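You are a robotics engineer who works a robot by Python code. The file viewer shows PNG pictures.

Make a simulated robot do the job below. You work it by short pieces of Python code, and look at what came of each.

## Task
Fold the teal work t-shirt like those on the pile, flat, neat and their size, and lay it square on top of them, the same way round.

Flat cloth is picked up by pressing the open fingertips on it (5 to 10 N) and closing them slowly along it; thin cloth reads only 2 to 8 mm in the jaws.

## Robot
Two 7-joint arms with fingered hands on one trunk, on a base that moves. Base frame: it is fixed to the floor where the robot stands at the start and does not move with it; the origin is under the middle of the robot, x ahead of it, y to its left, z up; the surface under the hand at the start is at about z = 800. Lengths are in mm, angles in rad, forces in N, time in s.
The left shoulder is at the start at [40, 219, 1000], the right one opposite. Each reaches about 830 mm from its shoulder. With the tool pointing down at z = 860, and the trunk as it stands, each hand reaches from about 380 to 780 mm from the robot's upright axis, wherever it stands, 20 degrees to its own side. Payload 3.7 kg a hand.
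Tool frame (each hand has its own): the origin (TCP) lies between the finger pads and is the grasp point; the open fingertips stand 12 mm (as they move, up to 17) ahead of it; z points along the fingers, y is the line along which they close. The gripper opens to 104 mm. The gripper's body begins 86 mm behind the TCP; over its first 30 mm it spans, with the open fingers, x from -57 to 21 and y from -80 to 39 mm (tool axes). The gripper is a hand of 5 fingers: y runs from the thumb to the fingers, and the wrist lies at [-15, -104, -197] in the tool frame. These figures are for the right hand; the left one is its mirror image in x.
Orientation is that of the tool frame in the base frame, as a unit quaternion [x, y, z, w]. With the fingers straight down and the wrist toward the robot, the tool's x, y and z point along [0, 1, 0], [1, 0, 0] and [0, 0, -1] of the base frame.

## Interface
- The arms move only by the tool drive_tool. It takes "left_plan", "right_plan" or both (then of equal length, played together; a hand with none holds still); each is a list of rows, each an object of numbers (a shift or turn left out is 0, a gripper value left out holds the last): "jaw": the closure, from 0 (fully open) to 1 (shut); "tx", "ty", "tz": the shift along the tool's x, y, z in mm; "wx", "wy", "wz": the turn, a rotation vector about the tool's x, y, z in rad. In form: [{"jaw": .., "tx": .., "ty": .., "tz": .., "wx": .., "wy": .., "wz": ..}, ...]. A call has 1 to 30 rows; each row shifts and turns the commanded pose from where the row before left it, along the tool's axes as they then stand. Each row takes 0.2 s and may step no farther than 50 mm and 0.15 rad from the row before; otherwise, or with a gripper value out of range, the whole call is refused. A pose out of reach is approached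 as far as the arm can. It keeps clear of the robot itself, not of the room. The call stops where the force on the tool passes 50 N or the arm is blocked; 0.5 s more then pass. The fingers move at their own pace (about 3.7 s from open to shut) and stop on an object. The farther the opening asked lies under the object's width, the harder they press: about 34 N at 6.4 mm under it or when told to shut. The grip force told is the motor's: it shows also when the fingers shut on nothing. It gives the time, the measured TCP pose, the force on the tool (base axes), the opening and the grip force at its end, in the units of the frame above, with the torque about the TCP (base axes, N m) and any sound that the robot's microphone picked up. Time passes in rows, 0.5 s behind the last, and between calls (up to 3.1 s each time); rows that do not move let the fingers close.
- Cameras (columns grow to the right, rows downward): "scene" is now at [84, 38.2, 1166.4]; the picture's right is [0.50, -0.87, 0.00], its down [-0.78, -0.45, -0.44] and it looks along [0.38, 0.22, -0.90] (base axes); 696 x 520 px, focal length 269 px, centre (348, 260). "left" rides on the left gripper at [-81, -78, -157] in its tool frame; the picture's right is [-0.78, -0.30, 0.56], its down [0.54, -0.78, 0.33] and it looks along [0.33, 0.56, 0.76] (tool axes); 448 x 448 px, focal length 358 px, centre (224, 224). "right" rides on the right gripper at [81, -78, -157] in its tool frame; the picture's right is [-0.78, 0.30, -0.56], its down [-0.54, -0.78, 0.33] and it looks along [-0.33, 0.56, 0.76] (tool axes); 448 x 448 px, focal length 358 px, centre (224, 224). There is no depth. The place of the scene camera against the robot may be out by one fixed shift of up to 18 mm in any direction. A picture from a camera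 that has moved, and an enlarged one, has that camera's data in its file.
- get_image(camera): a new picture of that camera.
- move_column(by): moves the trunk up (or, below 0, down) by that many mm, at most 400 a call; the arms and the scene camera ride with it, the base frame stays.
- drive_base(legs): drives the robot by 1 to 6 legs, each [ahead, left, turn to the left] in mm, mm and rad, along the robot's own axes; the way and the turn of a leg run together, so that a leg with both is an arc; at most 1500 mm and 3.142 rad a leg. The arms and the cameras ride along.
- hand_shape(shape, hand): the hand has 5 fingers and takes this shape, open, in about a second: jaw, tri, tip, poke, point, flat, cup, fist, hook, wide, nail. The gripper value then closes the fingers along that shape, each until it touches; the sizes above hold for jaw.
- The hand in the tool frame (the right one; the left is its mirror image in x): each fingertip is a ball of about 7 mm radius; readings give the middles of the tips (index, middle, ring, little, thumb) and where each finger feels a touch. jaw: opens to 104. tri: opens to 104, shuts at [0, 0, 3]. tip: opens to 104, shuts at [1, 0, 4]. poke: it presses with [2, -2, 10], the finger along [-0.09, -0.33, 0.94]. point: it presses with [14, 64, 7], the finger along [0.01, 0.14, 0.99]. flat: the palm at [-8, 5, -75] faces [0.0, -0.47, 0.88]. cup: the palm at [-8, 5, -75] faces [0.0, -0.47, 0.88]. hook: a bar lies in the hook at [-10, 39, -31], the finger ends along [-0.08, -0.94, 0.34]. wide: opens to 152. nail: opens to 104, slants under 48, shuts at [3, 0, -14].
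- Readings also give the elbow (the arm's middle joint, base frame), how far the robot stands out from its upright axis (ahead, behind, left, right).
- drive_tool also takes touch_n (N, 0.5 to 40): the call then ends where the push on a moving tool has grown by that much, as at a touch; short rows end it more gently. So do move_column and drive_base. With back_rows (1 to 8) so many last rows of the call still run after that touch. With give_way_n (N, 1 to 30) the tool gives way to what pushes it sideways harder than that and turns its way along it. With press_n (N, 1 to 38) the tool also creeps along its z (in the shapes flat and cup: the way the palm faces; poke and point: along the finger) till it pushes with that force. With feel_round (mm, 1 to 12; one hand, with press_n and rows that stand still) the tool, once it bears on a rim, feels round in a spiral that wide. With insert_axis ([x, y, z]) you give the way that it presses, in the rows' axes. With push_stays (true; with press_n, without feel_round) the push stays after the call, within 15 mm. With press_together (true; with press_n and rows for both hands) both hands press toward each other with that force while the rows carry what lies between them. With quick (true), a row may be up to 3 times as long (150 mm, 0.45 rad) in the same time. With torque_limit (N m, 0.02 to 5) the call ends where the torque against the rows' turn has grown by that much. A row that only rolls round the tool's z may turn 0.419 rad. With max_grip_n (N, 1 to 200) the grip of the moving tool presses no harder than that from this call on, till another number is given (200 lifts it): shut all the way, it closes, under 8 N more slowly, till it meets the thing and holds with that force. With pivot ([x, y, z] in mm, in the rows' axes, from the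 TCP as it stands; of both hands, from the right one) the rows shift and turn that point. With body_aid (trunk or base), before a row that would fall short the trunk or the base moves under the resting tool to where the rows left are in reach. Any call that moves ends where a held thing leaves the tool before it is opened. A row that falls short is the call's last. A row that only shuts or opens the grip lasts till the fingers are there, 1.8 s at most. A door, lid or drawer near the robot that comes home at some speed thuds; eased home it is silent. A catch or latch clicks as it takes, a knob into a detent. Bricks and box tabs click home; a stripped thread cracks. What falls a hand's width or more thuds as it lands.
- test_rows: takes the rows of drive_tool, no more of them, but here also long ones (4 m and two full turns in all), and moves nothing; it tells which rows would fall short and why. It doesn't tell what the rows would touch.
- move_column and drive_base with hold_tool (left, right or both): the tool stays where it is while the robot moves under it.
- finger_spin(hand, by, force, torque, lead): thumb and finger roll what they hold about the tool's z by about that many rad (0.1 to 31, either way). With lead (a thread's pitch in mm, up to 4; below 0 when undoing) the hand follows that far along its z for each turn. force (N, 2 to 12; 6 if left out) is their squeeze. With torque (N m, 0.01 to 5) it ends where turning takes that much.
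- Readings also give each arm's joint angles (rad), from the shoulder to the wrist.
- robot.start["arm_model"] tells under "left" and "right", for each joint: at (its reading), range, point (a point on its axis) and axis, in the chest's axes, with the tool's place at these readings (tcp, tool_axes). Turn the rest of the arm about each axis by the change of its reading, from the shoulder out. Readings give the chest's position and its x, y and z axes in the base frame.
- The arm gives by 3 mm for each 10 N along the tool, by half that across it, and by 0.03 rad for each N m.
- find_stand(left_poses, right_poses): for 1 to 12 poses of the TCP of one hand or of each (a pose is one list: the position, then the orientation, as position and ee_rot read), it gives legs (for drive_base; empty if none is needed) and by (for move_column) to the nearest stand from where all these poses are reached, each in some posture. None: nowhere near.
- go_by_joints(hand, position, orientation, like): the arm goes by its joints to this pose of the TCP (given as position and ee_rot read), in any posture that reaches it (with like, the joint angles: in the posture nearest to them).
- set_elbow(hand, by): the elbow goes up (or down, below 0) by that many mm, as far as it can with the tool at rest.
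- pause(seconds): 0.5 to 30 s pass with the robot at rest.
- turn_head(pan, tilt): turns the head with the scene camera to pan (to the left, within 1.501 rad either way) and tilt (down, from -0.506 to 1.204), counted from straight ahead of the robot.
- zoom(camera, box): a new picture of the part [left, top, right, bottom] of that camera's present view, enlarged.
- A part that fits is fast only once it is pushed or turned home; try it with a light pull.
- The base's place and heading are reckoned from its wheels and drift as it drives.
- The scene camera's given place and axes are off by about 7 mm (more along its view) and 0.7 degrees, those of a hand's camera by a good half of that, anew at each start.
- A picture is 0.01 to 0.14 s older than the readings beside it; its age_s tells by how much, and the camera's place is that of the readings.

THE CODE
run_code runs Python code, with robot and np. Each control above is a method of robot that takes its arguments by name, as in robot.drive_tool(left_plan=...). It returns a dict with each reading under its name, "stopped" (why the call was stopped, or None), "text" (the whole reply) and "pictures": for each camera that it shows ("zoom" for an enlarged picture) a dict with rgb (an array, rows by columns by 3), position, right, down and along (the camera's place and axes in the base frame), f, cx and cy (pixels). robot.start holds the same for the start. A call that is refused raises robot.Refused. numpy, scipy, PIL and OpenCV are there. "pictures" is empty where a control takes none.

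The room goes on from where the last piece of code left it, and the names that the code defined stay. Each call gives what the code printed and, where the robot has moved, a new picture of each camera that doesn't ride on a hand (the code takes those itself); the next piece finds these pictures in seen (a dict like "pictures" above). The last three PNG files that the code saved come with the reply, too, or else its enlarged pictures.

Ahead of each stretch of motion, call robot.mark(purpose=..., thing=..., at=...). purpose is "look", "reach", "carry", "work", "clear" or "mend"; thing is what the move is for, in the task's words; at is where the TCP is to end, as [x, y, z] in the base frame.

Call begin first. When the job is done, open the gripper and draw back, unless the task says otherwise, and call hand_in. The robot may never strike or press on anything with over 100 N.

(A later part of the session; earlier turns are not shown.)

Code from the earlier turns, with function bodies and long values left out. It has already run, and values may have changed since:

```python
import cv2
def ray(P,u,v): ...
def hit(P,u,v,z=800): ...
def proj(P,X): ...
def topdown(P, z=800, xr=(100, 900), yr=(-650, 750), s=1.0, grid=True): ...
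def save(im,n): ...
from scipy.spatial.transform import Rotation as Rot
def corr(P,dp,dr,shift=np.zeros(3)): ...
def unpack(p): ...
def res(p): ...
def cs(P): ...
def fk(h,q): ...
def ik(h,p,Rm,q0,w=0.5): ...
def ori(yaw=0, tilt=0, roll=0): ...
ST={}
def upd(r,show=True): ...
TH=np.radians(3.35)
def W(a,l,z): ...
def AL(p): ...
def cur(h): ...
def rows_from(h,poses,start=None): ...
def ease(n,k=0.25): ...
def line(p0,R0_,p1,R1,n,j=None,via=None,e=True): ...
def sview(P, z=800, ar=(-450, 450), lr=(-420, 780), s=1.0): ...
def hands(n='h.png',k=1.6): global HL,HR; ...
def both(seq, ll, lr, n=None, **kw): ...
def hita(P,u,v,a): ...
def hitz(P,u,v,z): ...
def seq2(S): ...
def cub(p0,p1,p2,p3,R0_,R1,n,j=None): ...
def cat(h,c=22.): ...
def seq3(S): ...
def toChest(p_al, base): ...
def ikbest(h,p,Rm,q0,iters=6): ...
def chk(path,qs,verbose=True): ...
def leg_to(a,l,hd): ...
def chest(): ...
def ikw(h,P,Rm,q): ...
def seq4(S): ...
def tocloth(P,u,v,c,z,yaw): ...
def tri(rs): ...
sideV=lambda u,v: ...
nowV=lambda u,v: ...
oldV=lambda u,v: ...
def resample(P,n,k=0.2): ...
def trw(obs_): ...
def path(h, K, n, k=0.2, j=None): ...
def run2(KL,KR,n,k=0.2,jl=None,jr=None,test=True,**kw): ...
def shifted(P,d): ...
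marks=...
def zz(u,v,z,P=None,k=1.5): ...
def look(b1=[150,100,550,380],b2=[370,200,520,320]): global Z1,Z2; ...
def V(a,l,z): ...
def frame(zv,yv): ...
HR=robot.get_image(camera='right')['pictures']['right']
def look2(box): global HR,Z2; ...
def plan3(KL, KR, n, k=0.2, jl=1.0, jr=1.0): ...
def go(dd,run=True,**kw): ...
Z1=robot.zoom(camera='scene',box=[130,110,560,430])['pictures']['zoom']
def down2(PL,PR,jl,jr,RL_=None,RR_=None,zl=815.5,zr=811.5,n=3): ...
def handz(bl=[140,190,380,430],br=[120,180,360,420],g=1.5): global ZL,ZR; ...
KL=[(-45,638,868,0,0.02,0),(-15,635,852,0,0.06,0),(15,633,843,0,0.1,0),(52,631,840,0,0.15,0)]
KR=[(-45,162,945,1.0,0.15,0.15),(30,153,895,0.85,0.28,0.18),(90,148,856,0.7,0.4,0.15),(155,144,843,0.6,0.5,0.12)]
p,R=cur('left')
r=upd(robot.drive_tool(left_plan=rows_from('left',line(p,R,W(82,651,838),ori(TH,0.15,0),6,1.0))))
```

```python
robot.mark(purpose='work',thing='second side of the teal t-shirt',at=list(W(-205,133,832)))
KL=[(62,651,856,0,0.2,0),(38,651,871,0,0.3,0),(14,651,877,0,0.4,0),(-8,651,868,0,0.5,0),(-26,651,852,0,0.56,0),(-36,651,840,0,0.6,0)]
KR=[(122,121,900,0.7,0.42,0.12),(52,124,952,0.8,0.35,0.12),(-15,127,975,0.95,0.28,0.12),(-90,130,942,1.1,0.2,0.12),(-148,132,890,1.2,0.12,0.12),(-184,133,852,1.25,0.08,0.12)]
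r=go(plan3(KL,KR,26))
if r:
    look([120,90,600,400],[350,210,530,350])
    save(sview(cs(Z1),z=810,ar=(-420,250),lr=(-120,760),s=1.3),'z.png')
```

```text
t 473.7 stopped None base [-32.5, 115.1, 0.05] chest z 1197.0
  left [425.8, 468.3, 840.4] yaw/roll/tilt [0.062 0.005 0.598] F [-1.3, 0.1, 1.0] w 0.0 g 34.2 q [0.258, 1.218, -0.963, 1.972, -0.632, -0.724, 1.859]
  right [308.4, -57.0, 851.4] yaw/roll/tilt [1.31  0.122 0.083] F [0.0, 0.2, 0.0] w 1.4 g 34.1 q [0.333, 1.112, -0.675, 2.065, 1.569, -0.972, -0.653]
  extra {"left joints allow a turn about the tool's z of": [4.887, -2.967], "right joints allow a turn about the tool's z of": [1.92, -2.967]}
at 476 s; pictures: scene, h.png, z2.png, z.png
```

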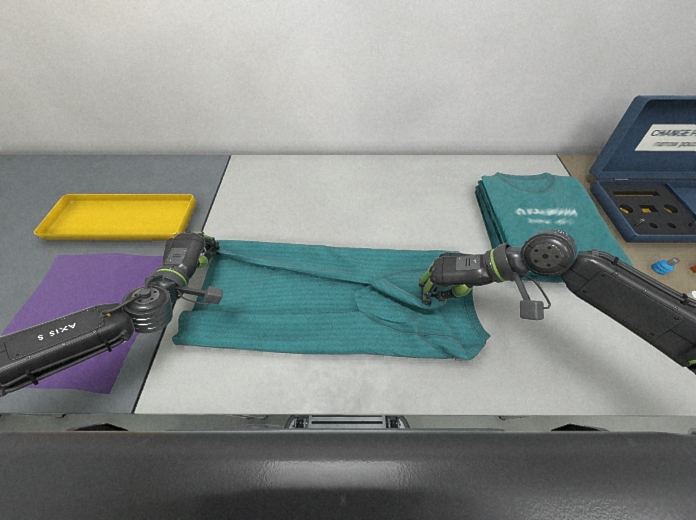

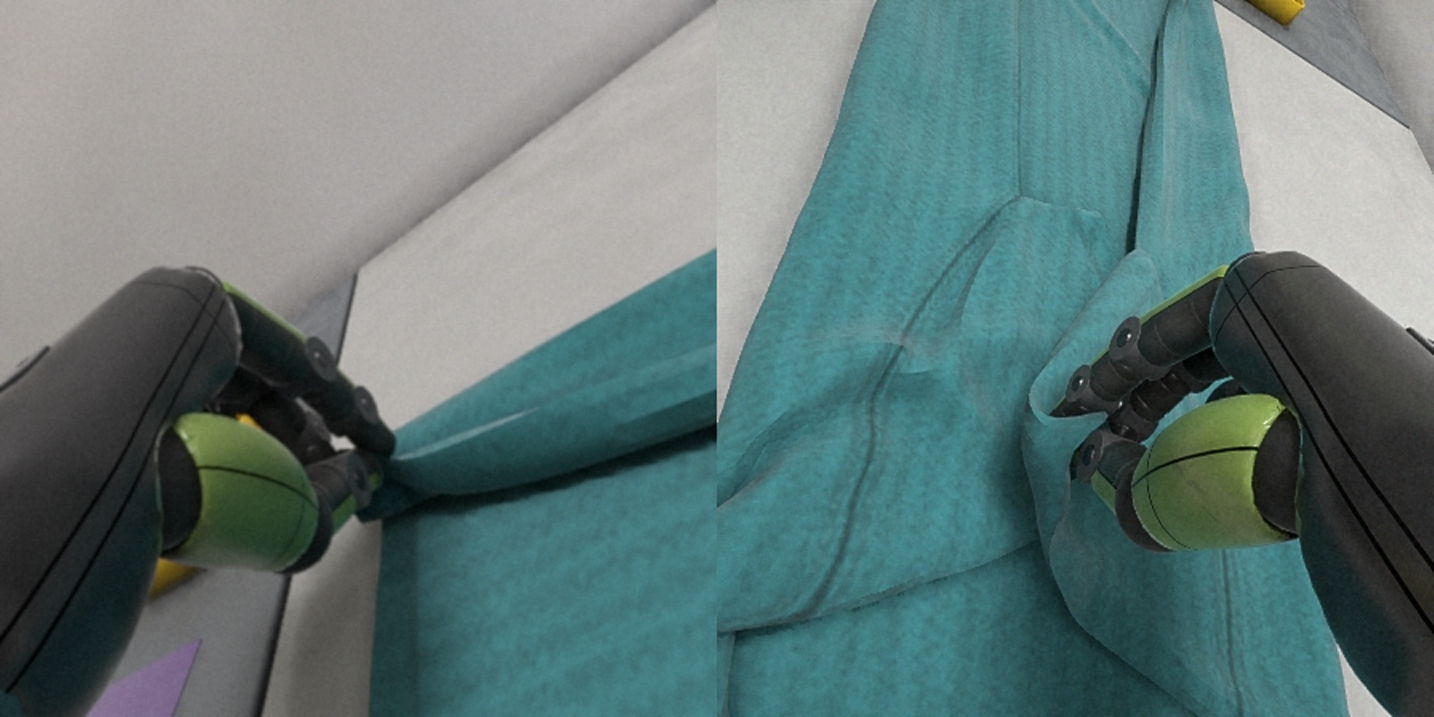

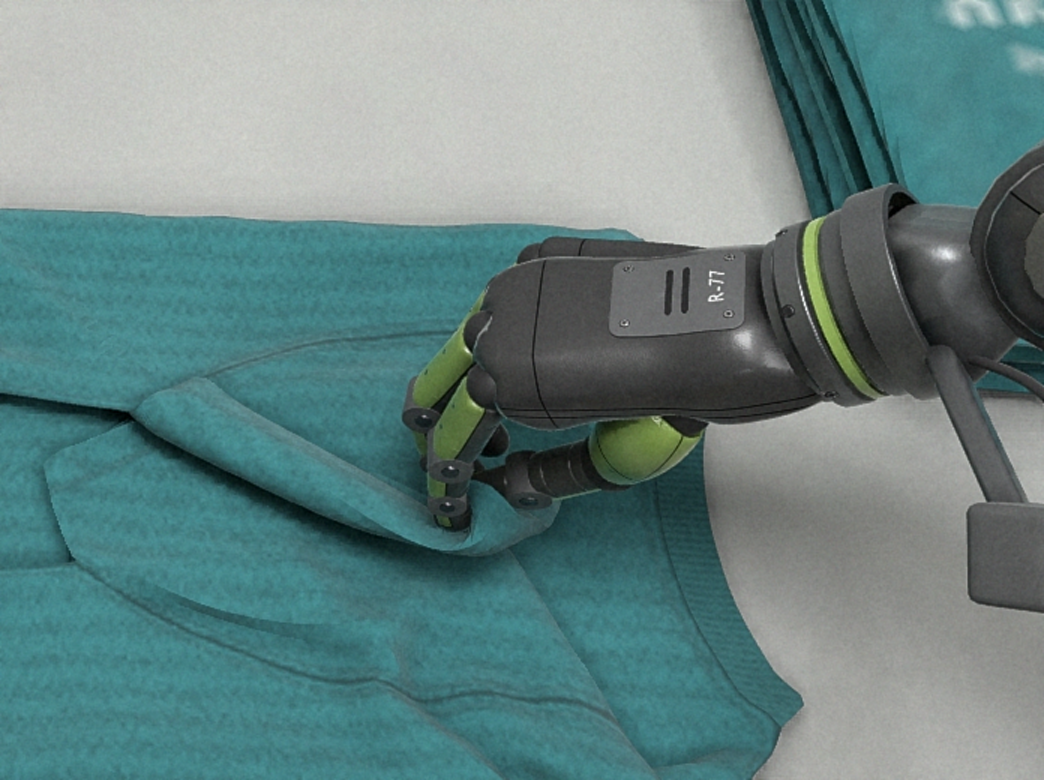

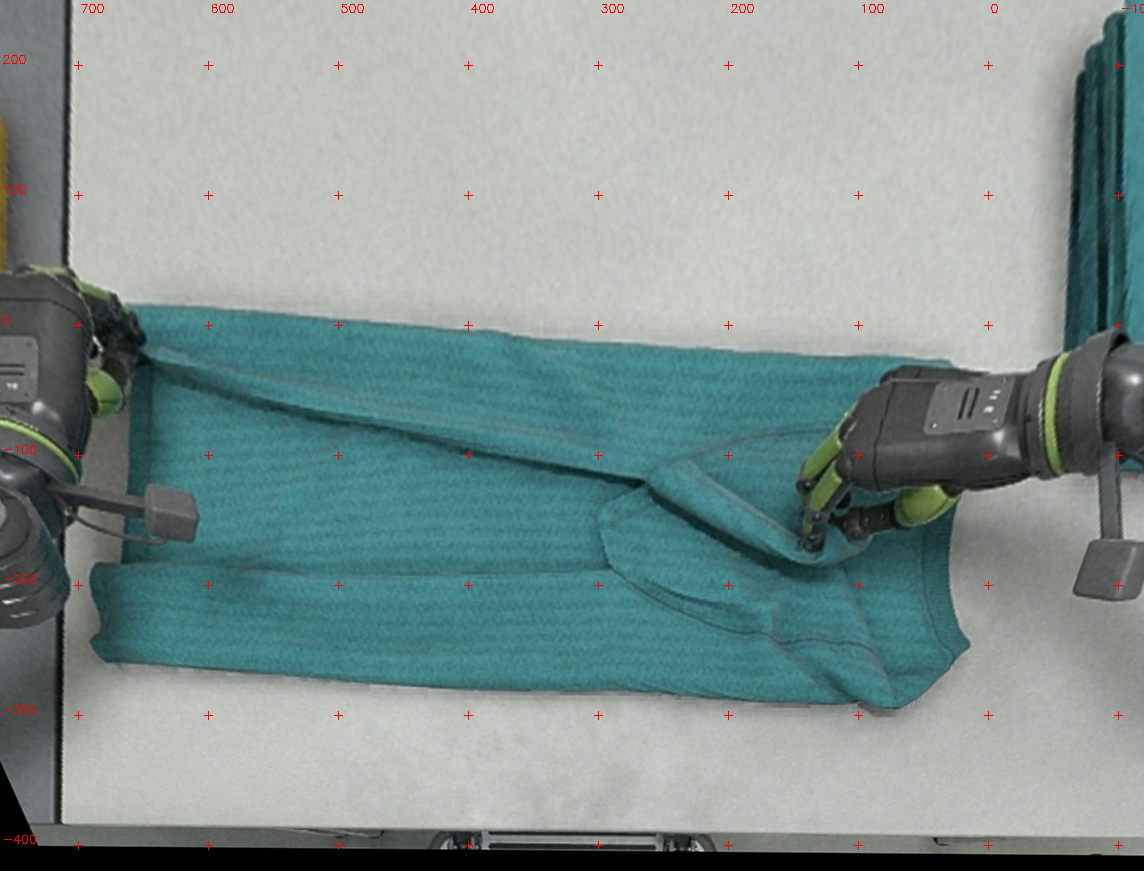

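```python
robot.mark(purpose='clear',thing='second side of the teal t-shirt',at=list(W(-235,140,880)))
js=[1.0,0.95,0.9,0.85,0.8,0.76,0.74,0.74,0.74,0.74,0.74,0.74,0.74]
aL=[-39,-42,-43,-44,-46,-50,-56,-63,-70,-76,-80,-82,-83]; zL=[836,832,832,833,835,837,840,845,852,861,870,876,878]
tL=[0.6,0.6,0.6,0.6,0.58,0.55,0.5,0.44,0.37,0.3,0.24,0.2,0.2]
aR=[-185,-186,-187,-189,-193,-200,-209,-219,-228,-234,-237,-238,-238]; zR=[850,848,847,847,847,847,848,850,855,864,874,880,882]
lR=[133,133,133,134,135,137,140,143,146,148,149,150,150]
Ls=[(W(a,651,z),ori(TH,t,0),j) for a,z,t,j in zip(aL,zL,tL,js)]
Rs=[(W(a,l,z),ori(TH+1.25+0.2*i/12,0.08*(1-i/12),0.12*(1-i/12)),j) for i,(a,l,z,j) in enumerate(zip(aR,lR,zR,js))]
r=go(dict(left_plan=rows_from('left',Ls),right_plan=rows_from('right',Rs)))
if r:
    look([120,90,600,400],[350,230,530,370])
    save(sview(cs(Z1),z=810,ar=(-420,250),lr=(-120,760),s=1.3),'z.png')
```

```text
t 479.3 stopped None base [-32.5, 115.1, 0.05] chest z 1197.0
  left [378.8, 467.4, 878.0] yaw/roll/tilt [ 0.065 -0.001  0.207] F [-0.8, 0.4, 0.7] w 27.5 g 0.1 q [0.52, 1.41, -1.009, 2.189, 0.311, -0.806, 1.271]
  right [253.1, -42.7, 882.7] yaw/roll/tilt [ 1.507 -0.002 -0.002] F [0.0, 0.0, 0.1] w 25.9 g 0.0 q [0.354, 1.178, -0.698, 2.34, 1.424, -1.051, -0.574]
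  extra {"left joints allow a turn about the tool's z of": [0.349, -1.92], "right joints allow a turn about the tool's z of": [0.524, -3.84]}
at 479 s; pictures: scene, h.png, z2.png, z.png
```

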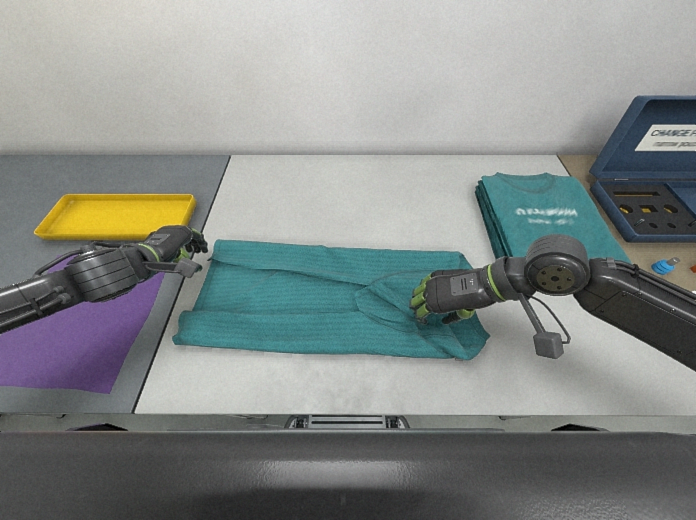

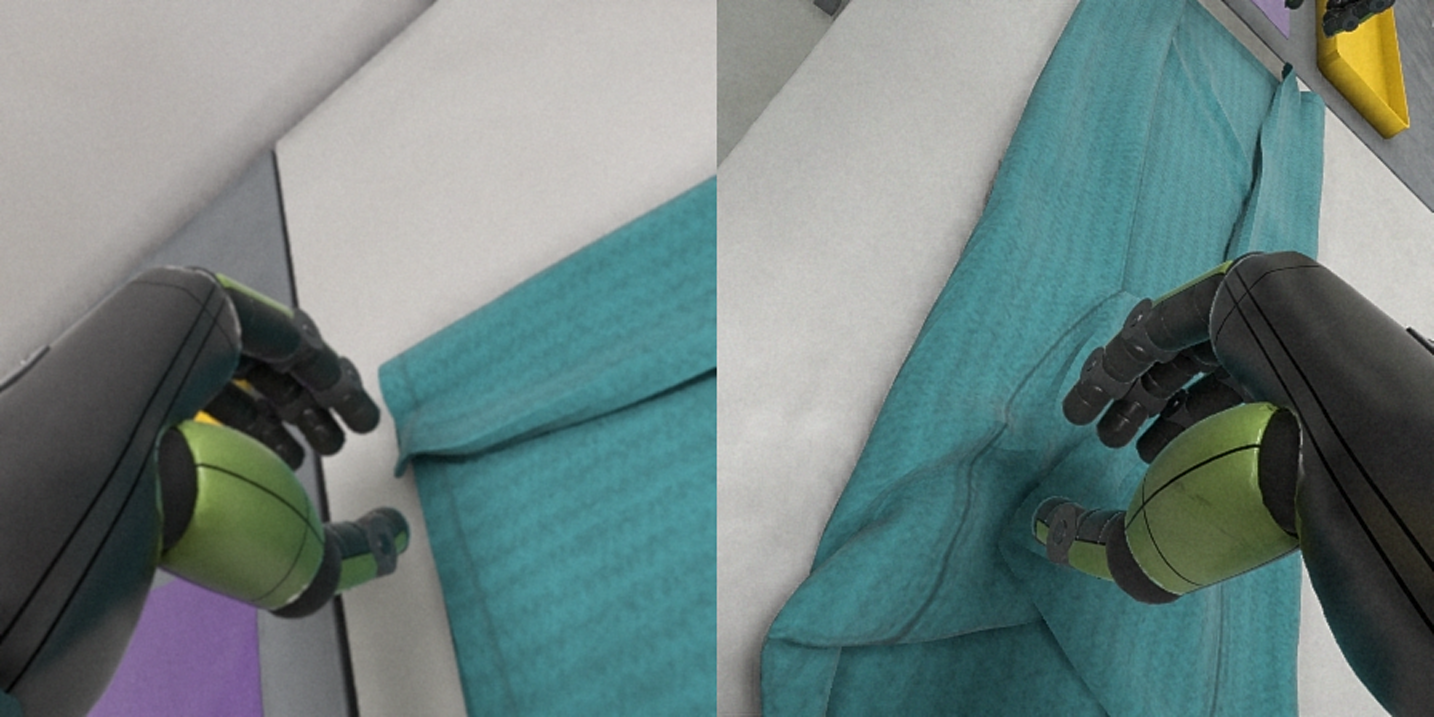

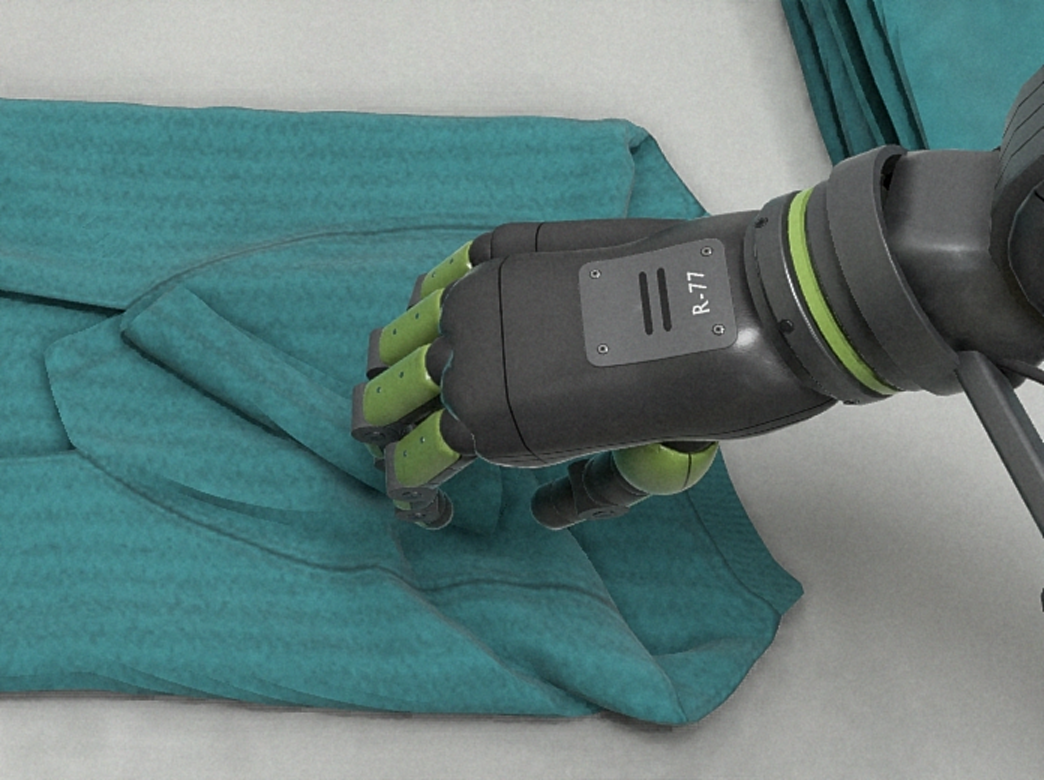

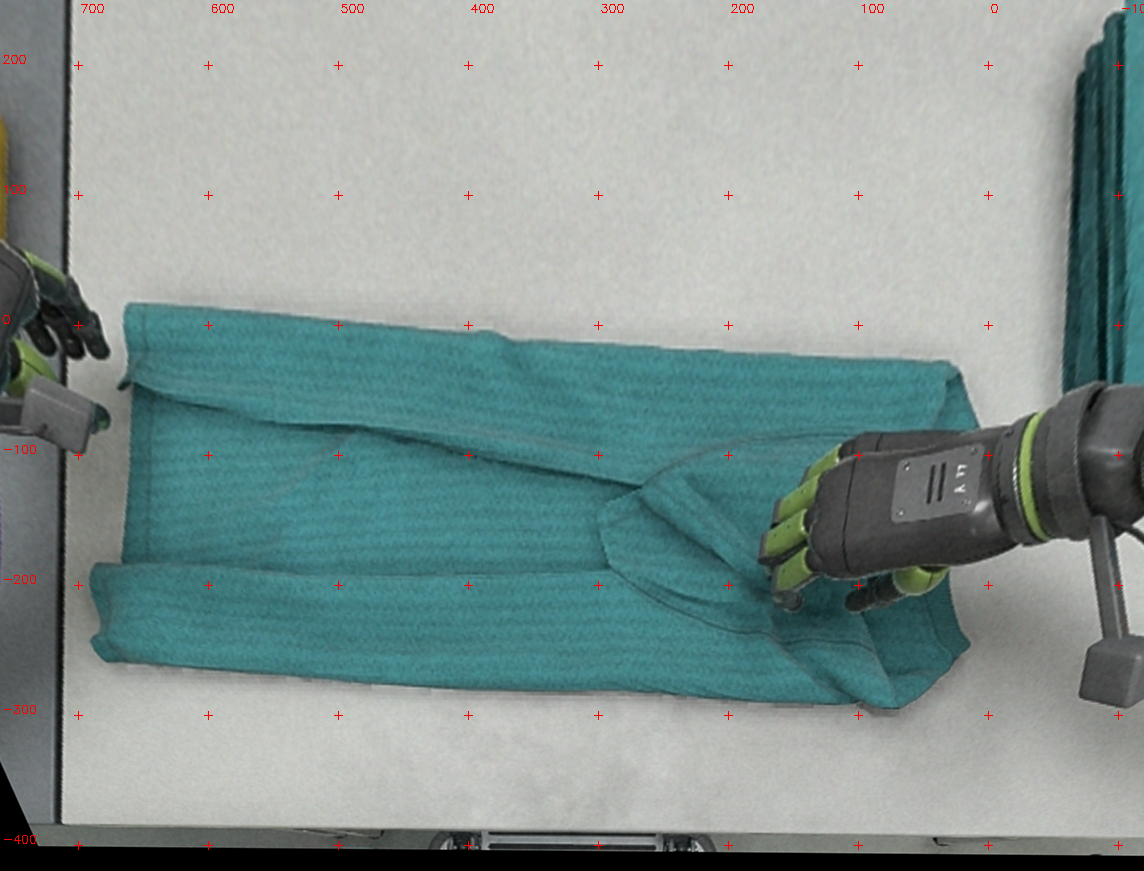

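```python
AM=robot.start['arm_model']
def pairpose(c,z,yaw,tilt,half=112,toe=0.12):
    # c centre (a,l); returns dict h->(p_al, R in table frame)
    out={}
    for h,sg in (('left',1),('right',-1)):
        p=(c[0]-sg*half*np.sin(yaw),c[1]+sg*half*np.cos(yaw),z)
        out[h]=(p,Rot.from_euler('z',yaw).as_matrix()@Rot.from_euler('y',-tilt).as_matrix()@ori(-sg*toe))
    return out
def feas(base,pp,qs):
    o={}
    for h in ('left','right'):
        p,Rm=pp[h]
        q,e,m=ikbest(h,toChest(p,base),Rot.from_euler('z',-base[2]).as_matrix()@Rm,qs[h],2); o[h]=(q,e,m)
    return o
q0={'left':np.array([1.1,1.0,-1.0,2.0,1.2,-0.6,-0.5]),'right':np.array(ST['right_joint angles'])}
import time; t0=time.time()
for hd in (0.5,0.8):
  for z,tilt in ((818,0),(970,-0.1),(845,-0.5)):
    print('heading',hd,'z',z,'tilt',tilt)
    for da in (-400,-470,-540):
        row=[]
        for dl in (-450,-350,-250,-150,-50,50):
            o=feas((da,dl,hd,1197),pairpose((0,0),z,1.505,tilt),q0)
            row.append(' '.join(('X%3.0f'%o[h][1] if o[h][1]>3 else '%.2f'%o[h][2]) for h in o))
        print('  da',da,' | '.join(row))
print(time.time()-t0)
```

```text
heading 0.5 z 818 tilt 0
  da -400 0.44 X 45 | 0.31 0.36 | 0.23 0.72 | 0.10 0.96 | X 18 0.88 | X 53 0.81
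  da -470 0.49 X 78 | 0.38 X 25 | 0.31 0.59 | 0.25 0.90 | X 28 0.90 | X 51 0.87
  da -540 0.54 X114 | 0.45 X 63 | 0.37 X 23 | 0.20 0.46 | X 14 0.80 | X 71 0.76
heading 0.5 z 970 tilt -0.1
  da -400 0.43 X 36 | 0.39 0.40 | 0.33 0.77 | 0.14 0.79 | 0.05 0.73 | X 41 0.64
  da -470 0.47 X 67 | 0.44 X 16 | 0.44 0.66 | 0.33 0.75 | 0.07 0.73 | X 46 0.70
  da -540 0.50 X101 | 0.46 X 52 | 0.44 X 12 | 0.26 0.69 | 0.03 0.67 | X 60 0.64
heading 0.5 z 845 tilt -0.5
  da -400 0.68 X 95 | 0.61 X 39 | 0.50 0.39 | 0.40 0.70 | 0.22 0.71 | 0.16 0.71
  da -470 0.68 X122 | 0.63 X 69 | 0.57 X 21 | 0.50 0.66 | 0.37 0.69 | 0.09 0.69
  da -540 0.69 X153 | 0.65 X102 | 0.61 X 57 | 0.50 X 19 | 0.25 0.54 | X 11 0.66
heading 0.8 z 818 tilt 0
  da -400 0.50 0.32 | 0.39 0.84 | 0.29 1.01 | 0.04 0.77 | X 23 0.65 | X 61 0.64
  da -470 0.55 X 28 | 0.44 0.71 | 0.27 1.00 | X  4 1.02 | X 39 0.94 | X 90 0.87
  da -540 0.32 X 63 | 0.25 X 17 | 0.10 0.71 | X 24 0.92 | X 69 0.90 | X119 0.83
heading 0.8 z 970 tilt -0.1
  da -400 0.52 0.51 | 0.49 0.80 | 0.42 0.80 | 0.16 0.64 | X 23 0.49 | X 89 0.45
  da -470 0.54 X 20 | 0.50 0.78 | 0.31 0.78 | 0.08 0.77 | X 40 0.78 | X101 0.75
  da -540 0.42 X 53 | 0.32 X  7 | 0.16 0.73 | X 13 0.73 | X 64 0.70 | X121 0.70
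heading 0.8 z 845 tilt -0.5
  da -400 0.68 X 49 | 0.64 0.42 | 0.58 0.71 | 0.45 0.72 | 0.20 0.73 | X 16 0.59
  da -470 0.64 X 76 | 0.61 X 24 | 0.49 0.69 | 0.30 0.71 | 0.08 0.72 | X 41 0.75
  da -540 0.10 X106 | 0.34 X 56 | 0.27 X 13 | 0.11 0.67 | X 23 0.69 | X 71 0.70
23.856317281723022
at 479 s; pictures: none, as the robot has not moved
```

```python
def baseAL():
    x,y,th=ST['robot x, y, heading']; return np.r_[AL(np.array([x,y,0])),th-TH]
B0=baseAL(); B1=np.array([-585,-112,0.75]); print(B0)
def rel_now(p,yaw,Bt):
    d=Rot.from_euler('z',-Bt[2]).apply([p[0]-Bt[0],p[1]-Bt[1],0]); d=Rot.from_euler('z',B0[2]).apply(d)
    return (B0[0]+d[0],B0[1]+d[1],p[2],yaw-Bt[2]+B0[2],0,0)
tL=rel_now((-272,74,905),1.505-0.12,B1); tR=rel_now((-50,42,905),1.505+0.12,B1); print(tL,tR)
robot.mark(purpose='reach',thing='shoulder corners of the teal t-shirt',at=list(W(-160,58,818)))
KL=[(-85,620,905,0.03,0.15,0),(-110,450,925,0.3,0.05,0),tL]
KR=[(-205,138,905,1.35,0,0),(-110,95,920,1.1,0,0),tR]
dd=plan3(KL,KR,16,jl=0.66,jr=0.7)
r=go(dd)
if r: r=upd(robot.turn_head(pan=-0.7,tilt=1.0),False)
```

```text
[-514.24   324.104   -0.008]
(np.float64(-159.10326288422795), np.float64(243.83440895479765), 905, np.float64(0.6265314700581898), 0, 0) (np.float64(-19.96557174107261), np.float64(67.9119746169568), 905, np.float64(0.86653147005819), 0, 0)
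t 483.5 stopped None base [-32.5, 115.1, 0.05] chest z 1196.8
  left [325.9, 55.6, 905.7] yaw/roll/tilt [ 0.675  0.001 -0.007] F [-0.6, 0.0, 0.6] w 35.2 g 0.1 q [1.37, -0.133, -1.717, 1.763, 0.969, -2.014, 2.468]
  right [475.5, -111.6, 904.7] yaw/roll/tilt [0.926 0.005 0.003] F [-0.1, 0.1, -0.3] w 29.8 g 0.0 q [0.712, 0.937, -0.681, 1.714, 1.356, -1.154, -0.386]
  extra {"left joints allow a turn about the tool's z of": [1.92, -0.524], "right joints allow a turn about the tool's z of": [1.745, -2.618]}
at 485 s; pictures: scene
```

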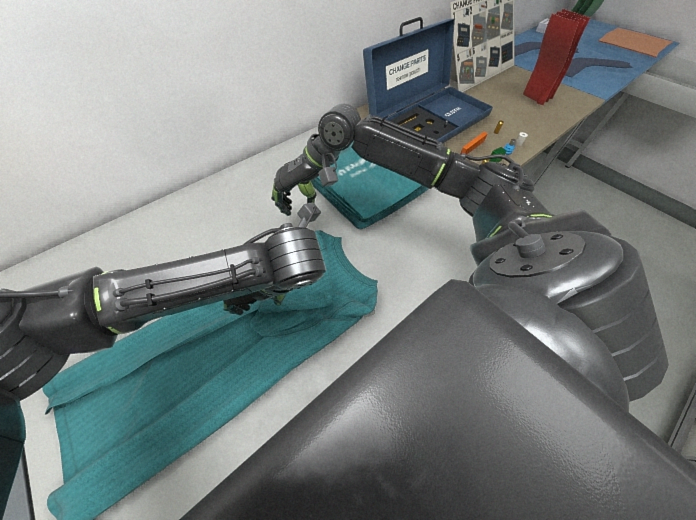

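```python
S=seen['scene']; C=cs(S)
for u,v in [(695,380),(668,440),(575,165),(690,250),(640,190)]: print((u,v),hitz(C,u,v,0))
Zq=robot.zoom(camera='scene',box=[560,330,696,470])['pictures']['zoom']; save(Zq['rgb'],'z.png')
for z in (905,818):
  for tilt in (0,-0.4):
    pp=pairpose((-161,58),z,1.505,tilt)
    for nm,qs in (('cur',{'left':np.array(ST['left_joint angles']),'right':np.array(ST['right_joint angles'])}),('q0',q0)):
        o=feas((*B1,1197),pp,qs); print(z,tilt,nm,[(h,o[h][0].round(2),round(o[h][1],1),round(o[h][2],2),fk(h,o[h][0])[2][3].round()) for h in o])
```

```text
(695, 380) [-1340. -1113.     0.]
(668, 440) [-1338.  -749.     0.]
(575, 165) [ -251. -2239.     0.]
(690, 250) [-1092. -1970.     0.]
(640, 190) [ -689. -2318.     0.]
905 0 cur [('left', array([ 1.65, -0.24, -1.94,  1.75,  1.26, -1.74,  2.64]), np.float64(0.0), np.float64(0.16), array([343., 124.,  18.])), ('right', array([ 0.81,  0.96, -0.82,  1.69,  1.39, -1.09, -0.37]), np.float64(0.0), np.float64(0.82), array([ 189., -472., -124.]))]
905 0 q0 [('left', array([ 1.65, -0.24, -1.94,  1.75,  1.26, -1.74,  2.64]), np.float64(0.0), np.float64(0.16), array([343., 124.,  17.])), ('right', array([ 0.8 ,  0.96, -0.81,  1.69,  1.39, -1.09, -0.37]), np.float64(0.0), np.float64(0.82), array([ 189., -471., -126.]))]
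905 -0.4 cur [('left', array([ 1.58,  0.03, -1.81,  1.8 ,  1.32, -1.5 ,  2.46]), np.float64(0.0), np.float64(0.43), array([357., 208.,  -2.])), ('right', array([ 1.32,  0.82, -1.42,  1.48,  1.5 , -1.29, -0.23]), np.float64(0.0), np.float64(0.71), array([ 264., -439.,  -54.]))]
905 -0.4 q0 [('left', array([ 1.57,  0.03, -1.81,  1.8 ,  1.32, -1.5 ,  2.46]), np.float64(0.0), np.float64(0.43), array([357., 208.,  -3.])), ('right', array([ 1.32,  0.82, -1.41,  1.48,  1.5 , -1.3 , -0.23]), np.float64(0.0), np.float64(0.71), array([ 264., -439.,  -55.]))]
818 0 cur [('left', array([ 1.31, -0.21, -1.97,  1.62,  0.94, -1.8 ,  2.58]), np.float64(0.0), np.float64(0.19), array([334., 133., -84.])), ('right', array([ 0.63,  0.86, -0.77,  1.56,  1.31, -0.97, -0.5 ]), np.float64(0.0), np.float64(0.95), array([ 178., -452., -167.]))]
818 0 q0 [('left', array([ 0.19, -0.34, -0.96,  1.62, -0.74, -1.94,  1.34]), np.float64(0.0), np.float64(0.06), array([ 106.,   96., -285.])), ('right', array([ 0.62,  0.86, -0.76,  1.56,  1.3 , -0.98, -0.5 ]), np.float64(0.0), np.float64(0.95), array([ 178., -451., -169.]))]
818 -0.4 cur [('left', array([ 1.26,  0.04, -1.78,  1.7 ,  1.02, -1.55,  2.38]), np.float64(0.0), np.float64(0.45), array([ 341.,  212., -101.])), ('right', array([ 1.06,  0.75, -1.27,  1.37,  1.34, -1.22, -0.3 ]), np.float64(0.0), np.float64(0.79), array([ 257., -422., -115.]))]
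818 -0.4 q0 [('left', array([ 1.25,  0.04, -1.77,  1.7 ,  1.02, -1.55,  2.38]), np.float64(0.0), np.float64(0.45), array([ 340.,  212., -102.])), ('right', array([ 1.06,  0.75, -1.26,  1.37,  1.33, -1.23, -0.3 ]), np.float64(0.0), np.float64(0.78), array([ 257., -422., -116.]))]
at 485 s; pictures: z.png
```

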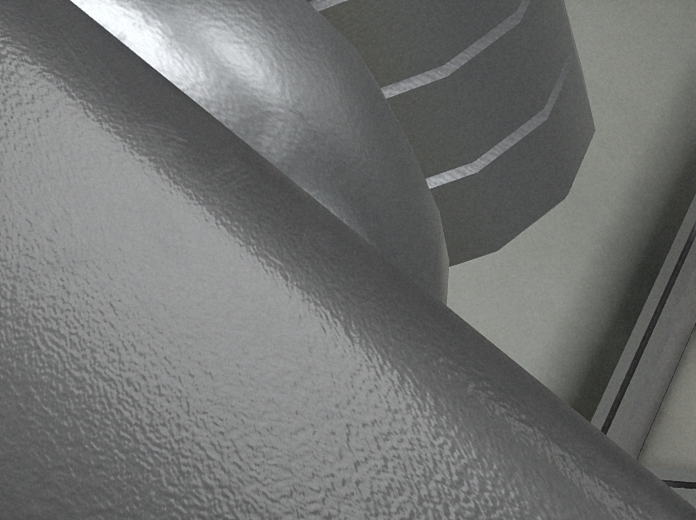

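```python
r=upd(robot.drive_base(legs=[leg_to(-585,-120,0.75)]))
print(baseAL(),AL(cur('left')[0]),AL(cur('right')[0]))
look([100,60,560,400],[200,150,400,300])
save(sview(cs(Z1),z=812,ar=(-360,80),lr=(-120,400),s=2),'z.png')
```

```text
t 487.7 stopped None base [-77.5, -340.9, 0.831] chest z 1196.8
  left [220.2, -130.5, 905.3] yaw/roll/tilt [ 1.457  0.004 -0.004] F [-0.5, -0.3, 0.6] w 35.2 g 0.0 q [1.368, -0.127, -1.717, 1.763, 0.967, -2.014, 2.47]
  right [444.2, -145.5, 904.5] yaw/roll/tilt [1.703 0.006 0.002] F [-0.3, -0.2, -0.3] w 29.8 g 0.0 q [0.717, 0.93, -0.684, 1.712, 1.351, -1.159, -0.382]
[-585.809 -128.488    0.773] [-276.323   64.157] [-53.582  36.093]
at 488 s; pictures: scene, h.png, z2.png, z.png
```

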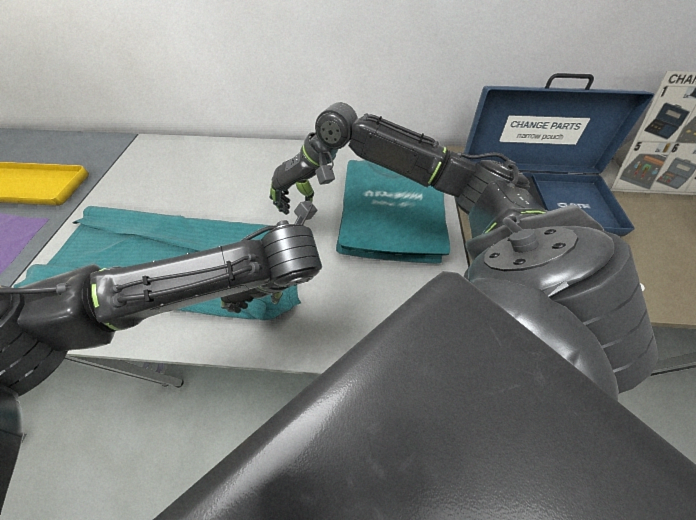

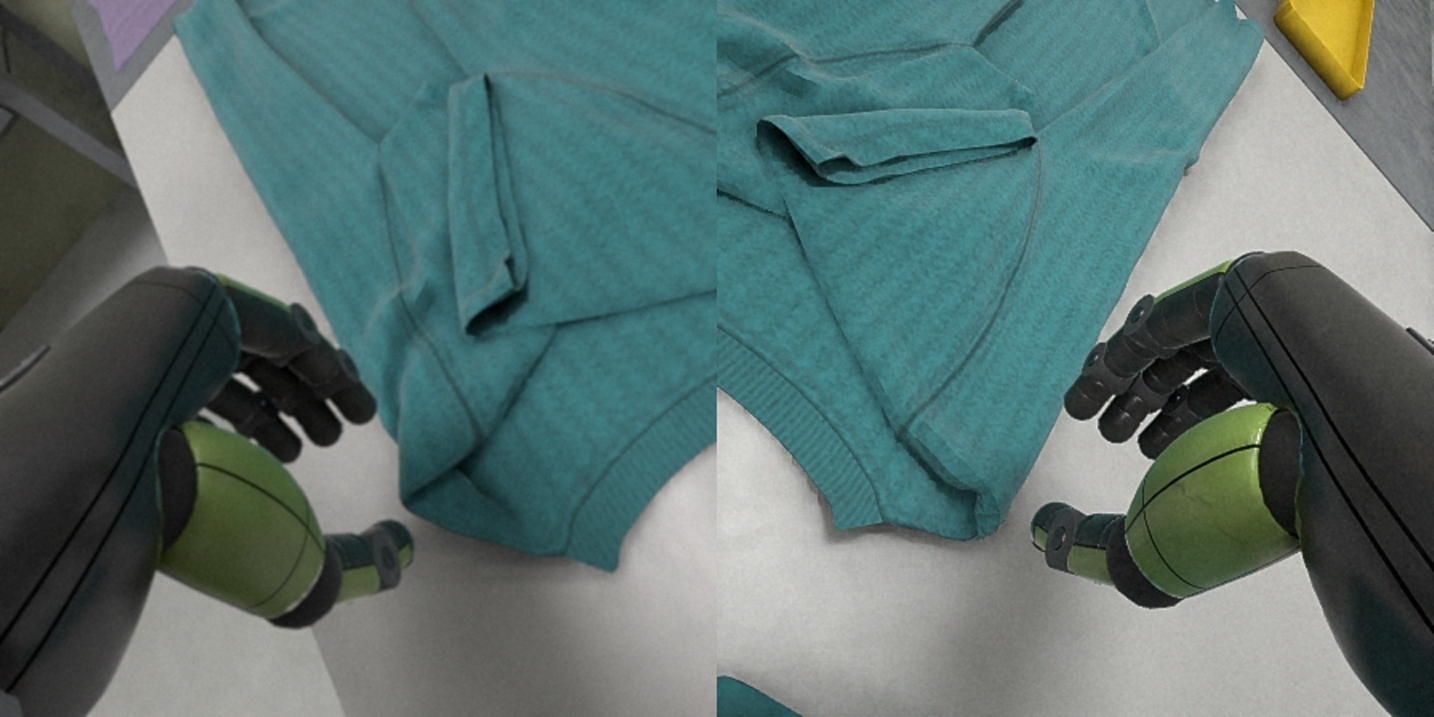

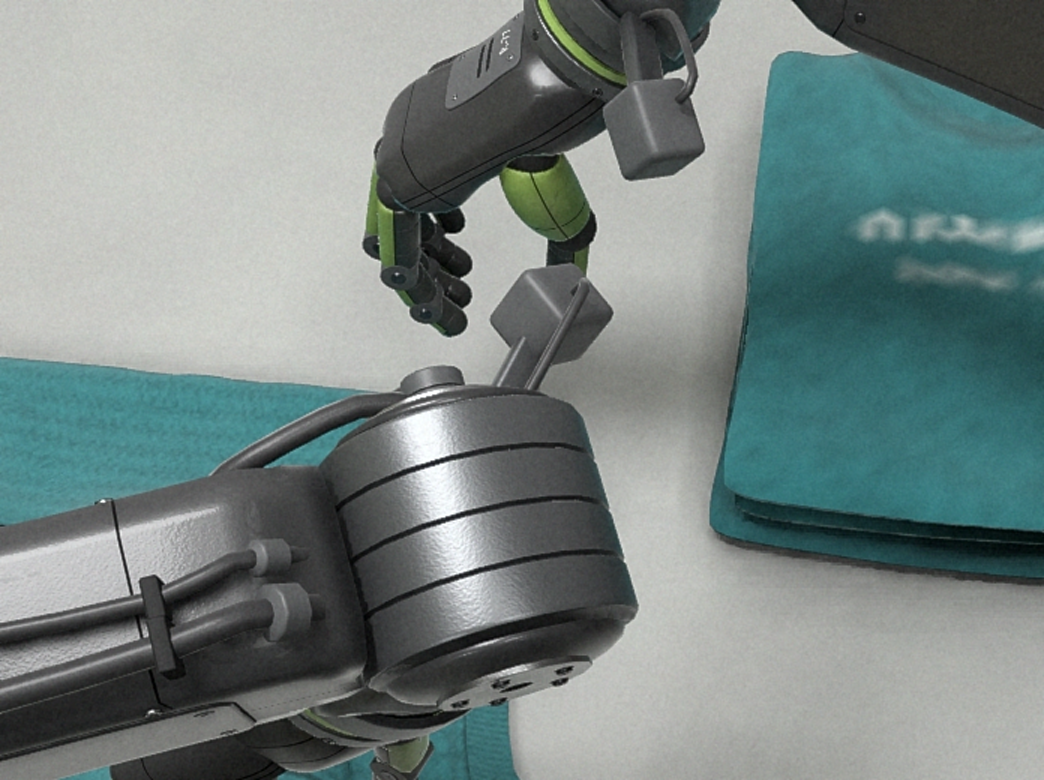

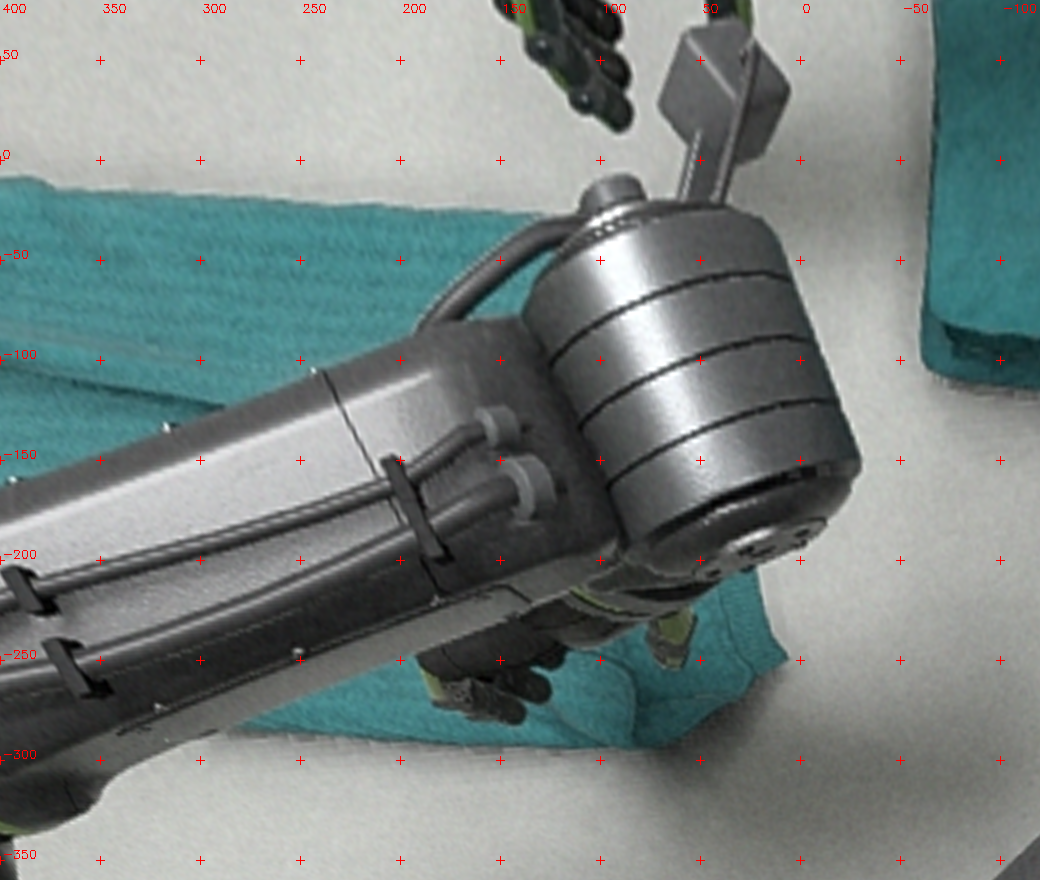

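```python
k=1.6
Lp=lambda u,v:(HL,u/k,v/k); Rp=lambda u,v:(HR,(u-717)/k,v/k)
print('cuff tip loop',trw([Lp(467,331),Rp(760,121)]))
print('cuff low corner',trw([Lp(487,76),Rp(1036,141)]))
print('sleeve cross',trw([Lp(556,324),Rp(787,217)]))
for z in (805,815,825,835):
    print(z,'A corner',hitz(HL,403/k,500/k,z),'A necktip',hitz(HL,612/k,571/k,z),'A neckbase',hitz(HL,566/k,555/k,z),'A shoulder pt',hitz(HL,484/k,443/k,z),'| B corner',hitz(HR,(985-717)/k,538/k,z),'B flap top',hitz(HR,(978-717)/k,492/k,z),'B necktip',hitz(HR,(836-717)/k,529/k,z),'B sh pt',hitz(HR,(900-717)/k,437/k,z))
save(np.hstack([marks('left',HL,815,(-330,-190),(-20,160),4),marks('right',HR,812,(-130,10),(-40,140),4)]),'z.png')
ZL=robot.zoom(camera='left',box=[220,220,400,400])['pictures']['zoom']; ZR=robot.zoom(camera='right',box=[50,210,230,390])['pictures']['zoom']
save(cv2.resize(np.clip(np.hstack([ZL['rgb'],ZR['rgb']]).astype(float)*1.5,0,255).astype(np.uint8),None,fx=1.8,fy=1.8,interpolation=cv2.INTER_CUBIC),'h.png')
```

```text
cuff tip loop (array([-230.,  140.,  809.]), [1, 1])
cuff low corner (array([-124.,  263.,  812.]), [0, 0])
sleeve cross (array([-196.,  117.,  793.]), [0, 0])
805 A corner [-310.   91.  805.] A necktip [-248.   11.  805.] A neckbase [-259.   26.  805.] A shoulder pt [-259.   87.  805.] | B corner [-33.  32. 805.] B flap top [-47.  49. 805.] B necktip [-94.   3. 805.] B sh pt [-92.  51. 805.]
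815 A corner [-306.   87.  815.] A necktip [-246.   10.  815.] A neckbase [-257.   24.  815.] A shoulder pt [-257.   83.  815.] | B corner [-37.  29. 815.] B flap top [-50.  45. 815.] B necktip [-95.   1. 815.] B sh pt [-94.  47. 815.]
825 A corner [-302.   82.  825.] A necktip [-245.    8.  825.] A neckbase [-255.   22.  825.] A shoulder pt [-255.   78.  825.] | B corner [-41.  26. 825.] B flap top [-53.  42. 825.] B necktip [-97.  -1. 825.] B sh pt [-95.  43. 825.]
835 A corner [-298.   78.  835.] A necktip [-243.    7.  835.] A neckbase [-253.   20.  835.] A shoulder pt [-253.   74.  835.] | B corner [-45.  23. 835.] B flap top [-56.  38. 835.] B necktip [-98.  -2. 835.] B sh pt [-97.  39. 835.]
at 488 s; pictures: z.png, h.png
```

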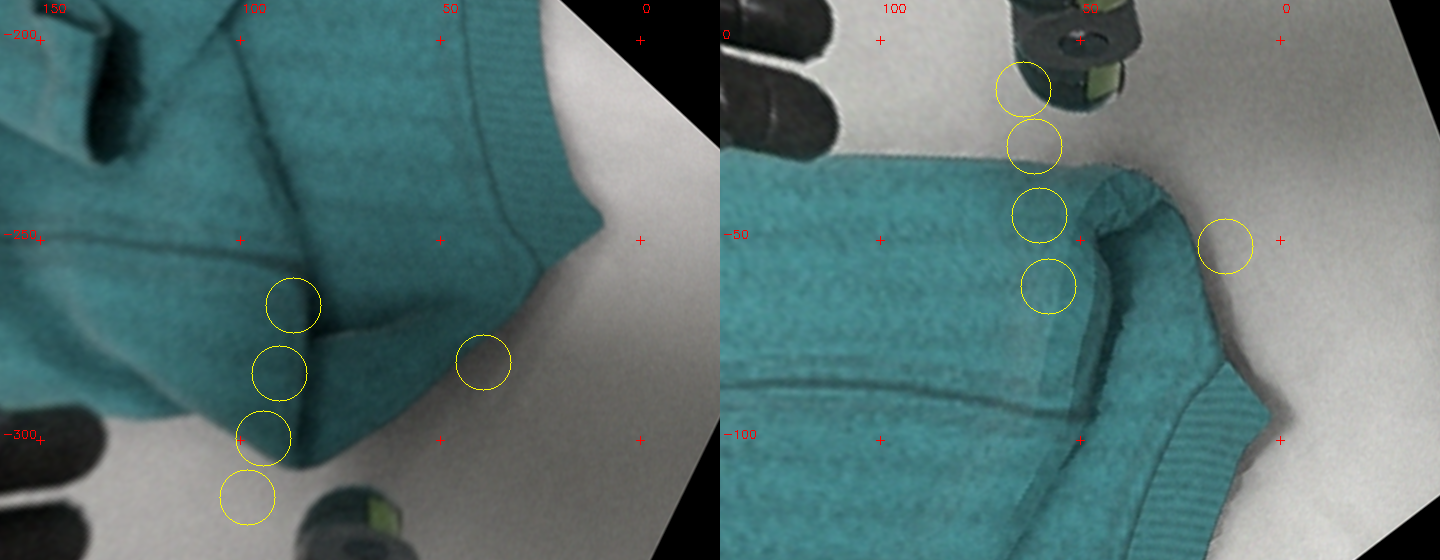

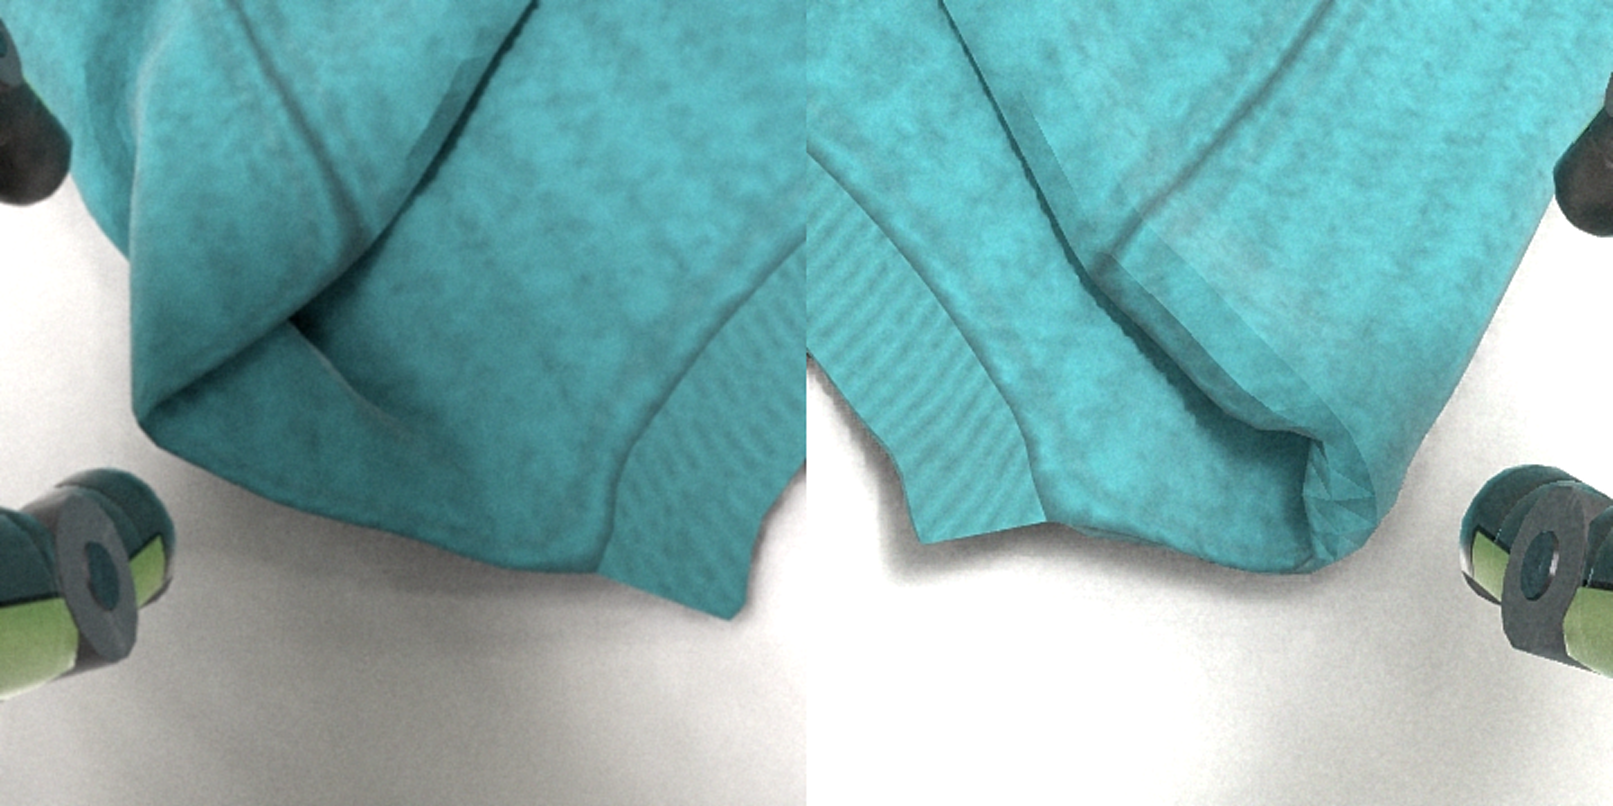

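```python
KL=[(-273,76,870,1.385,0.01,0),(-271,80,842,1.385,0.03,0)]
KR=[(-55,48,868,1.625,0.02,0),(-56,52,836,1.625,0.04,0)]
r=go(plan3(KL,KR,7,jl=0.60,jr=0.655))
if r:
    hands(); handz([170,190,370,390],[80,190,280,390])
    save(np.hstack([marks('left',HL,812,(-330,-190),(-20,160),4),marks('right',HR,808,(-130,10),(-40,140),4)]),'z.png')
```

```text
t 489.7 stopped None base [-77.5, -340.9, 0.831] chest z 1197.1
  left [224.0, -113.5, 841.9] yaw/roll/tilt [ 1.441 -0.002  0.028] F [-0.5, -0.3, 0.8] w 40.8 g 0.1 q [1.159, -0.094, -1.742, 1.67, 0.682, -1.99, 2.349]
  right [441.0, -129.6, 835.8] yaw/roll/tilt [ 1.687 -0.002  0.034] F [0.1, -0.3, -0.1] w 34.7 g 0.0 q [0.609, 0.86, -0.717, 1.613, 1.285, -0.988, -0.457]
  extra {"left joints allow a turn about the tool's z of": [2.094, -0.698], "right joints allow a turn about the tool's z of": [2.094, -2.618]}
at 490 s; pictures: scene, h.png, z.png
```

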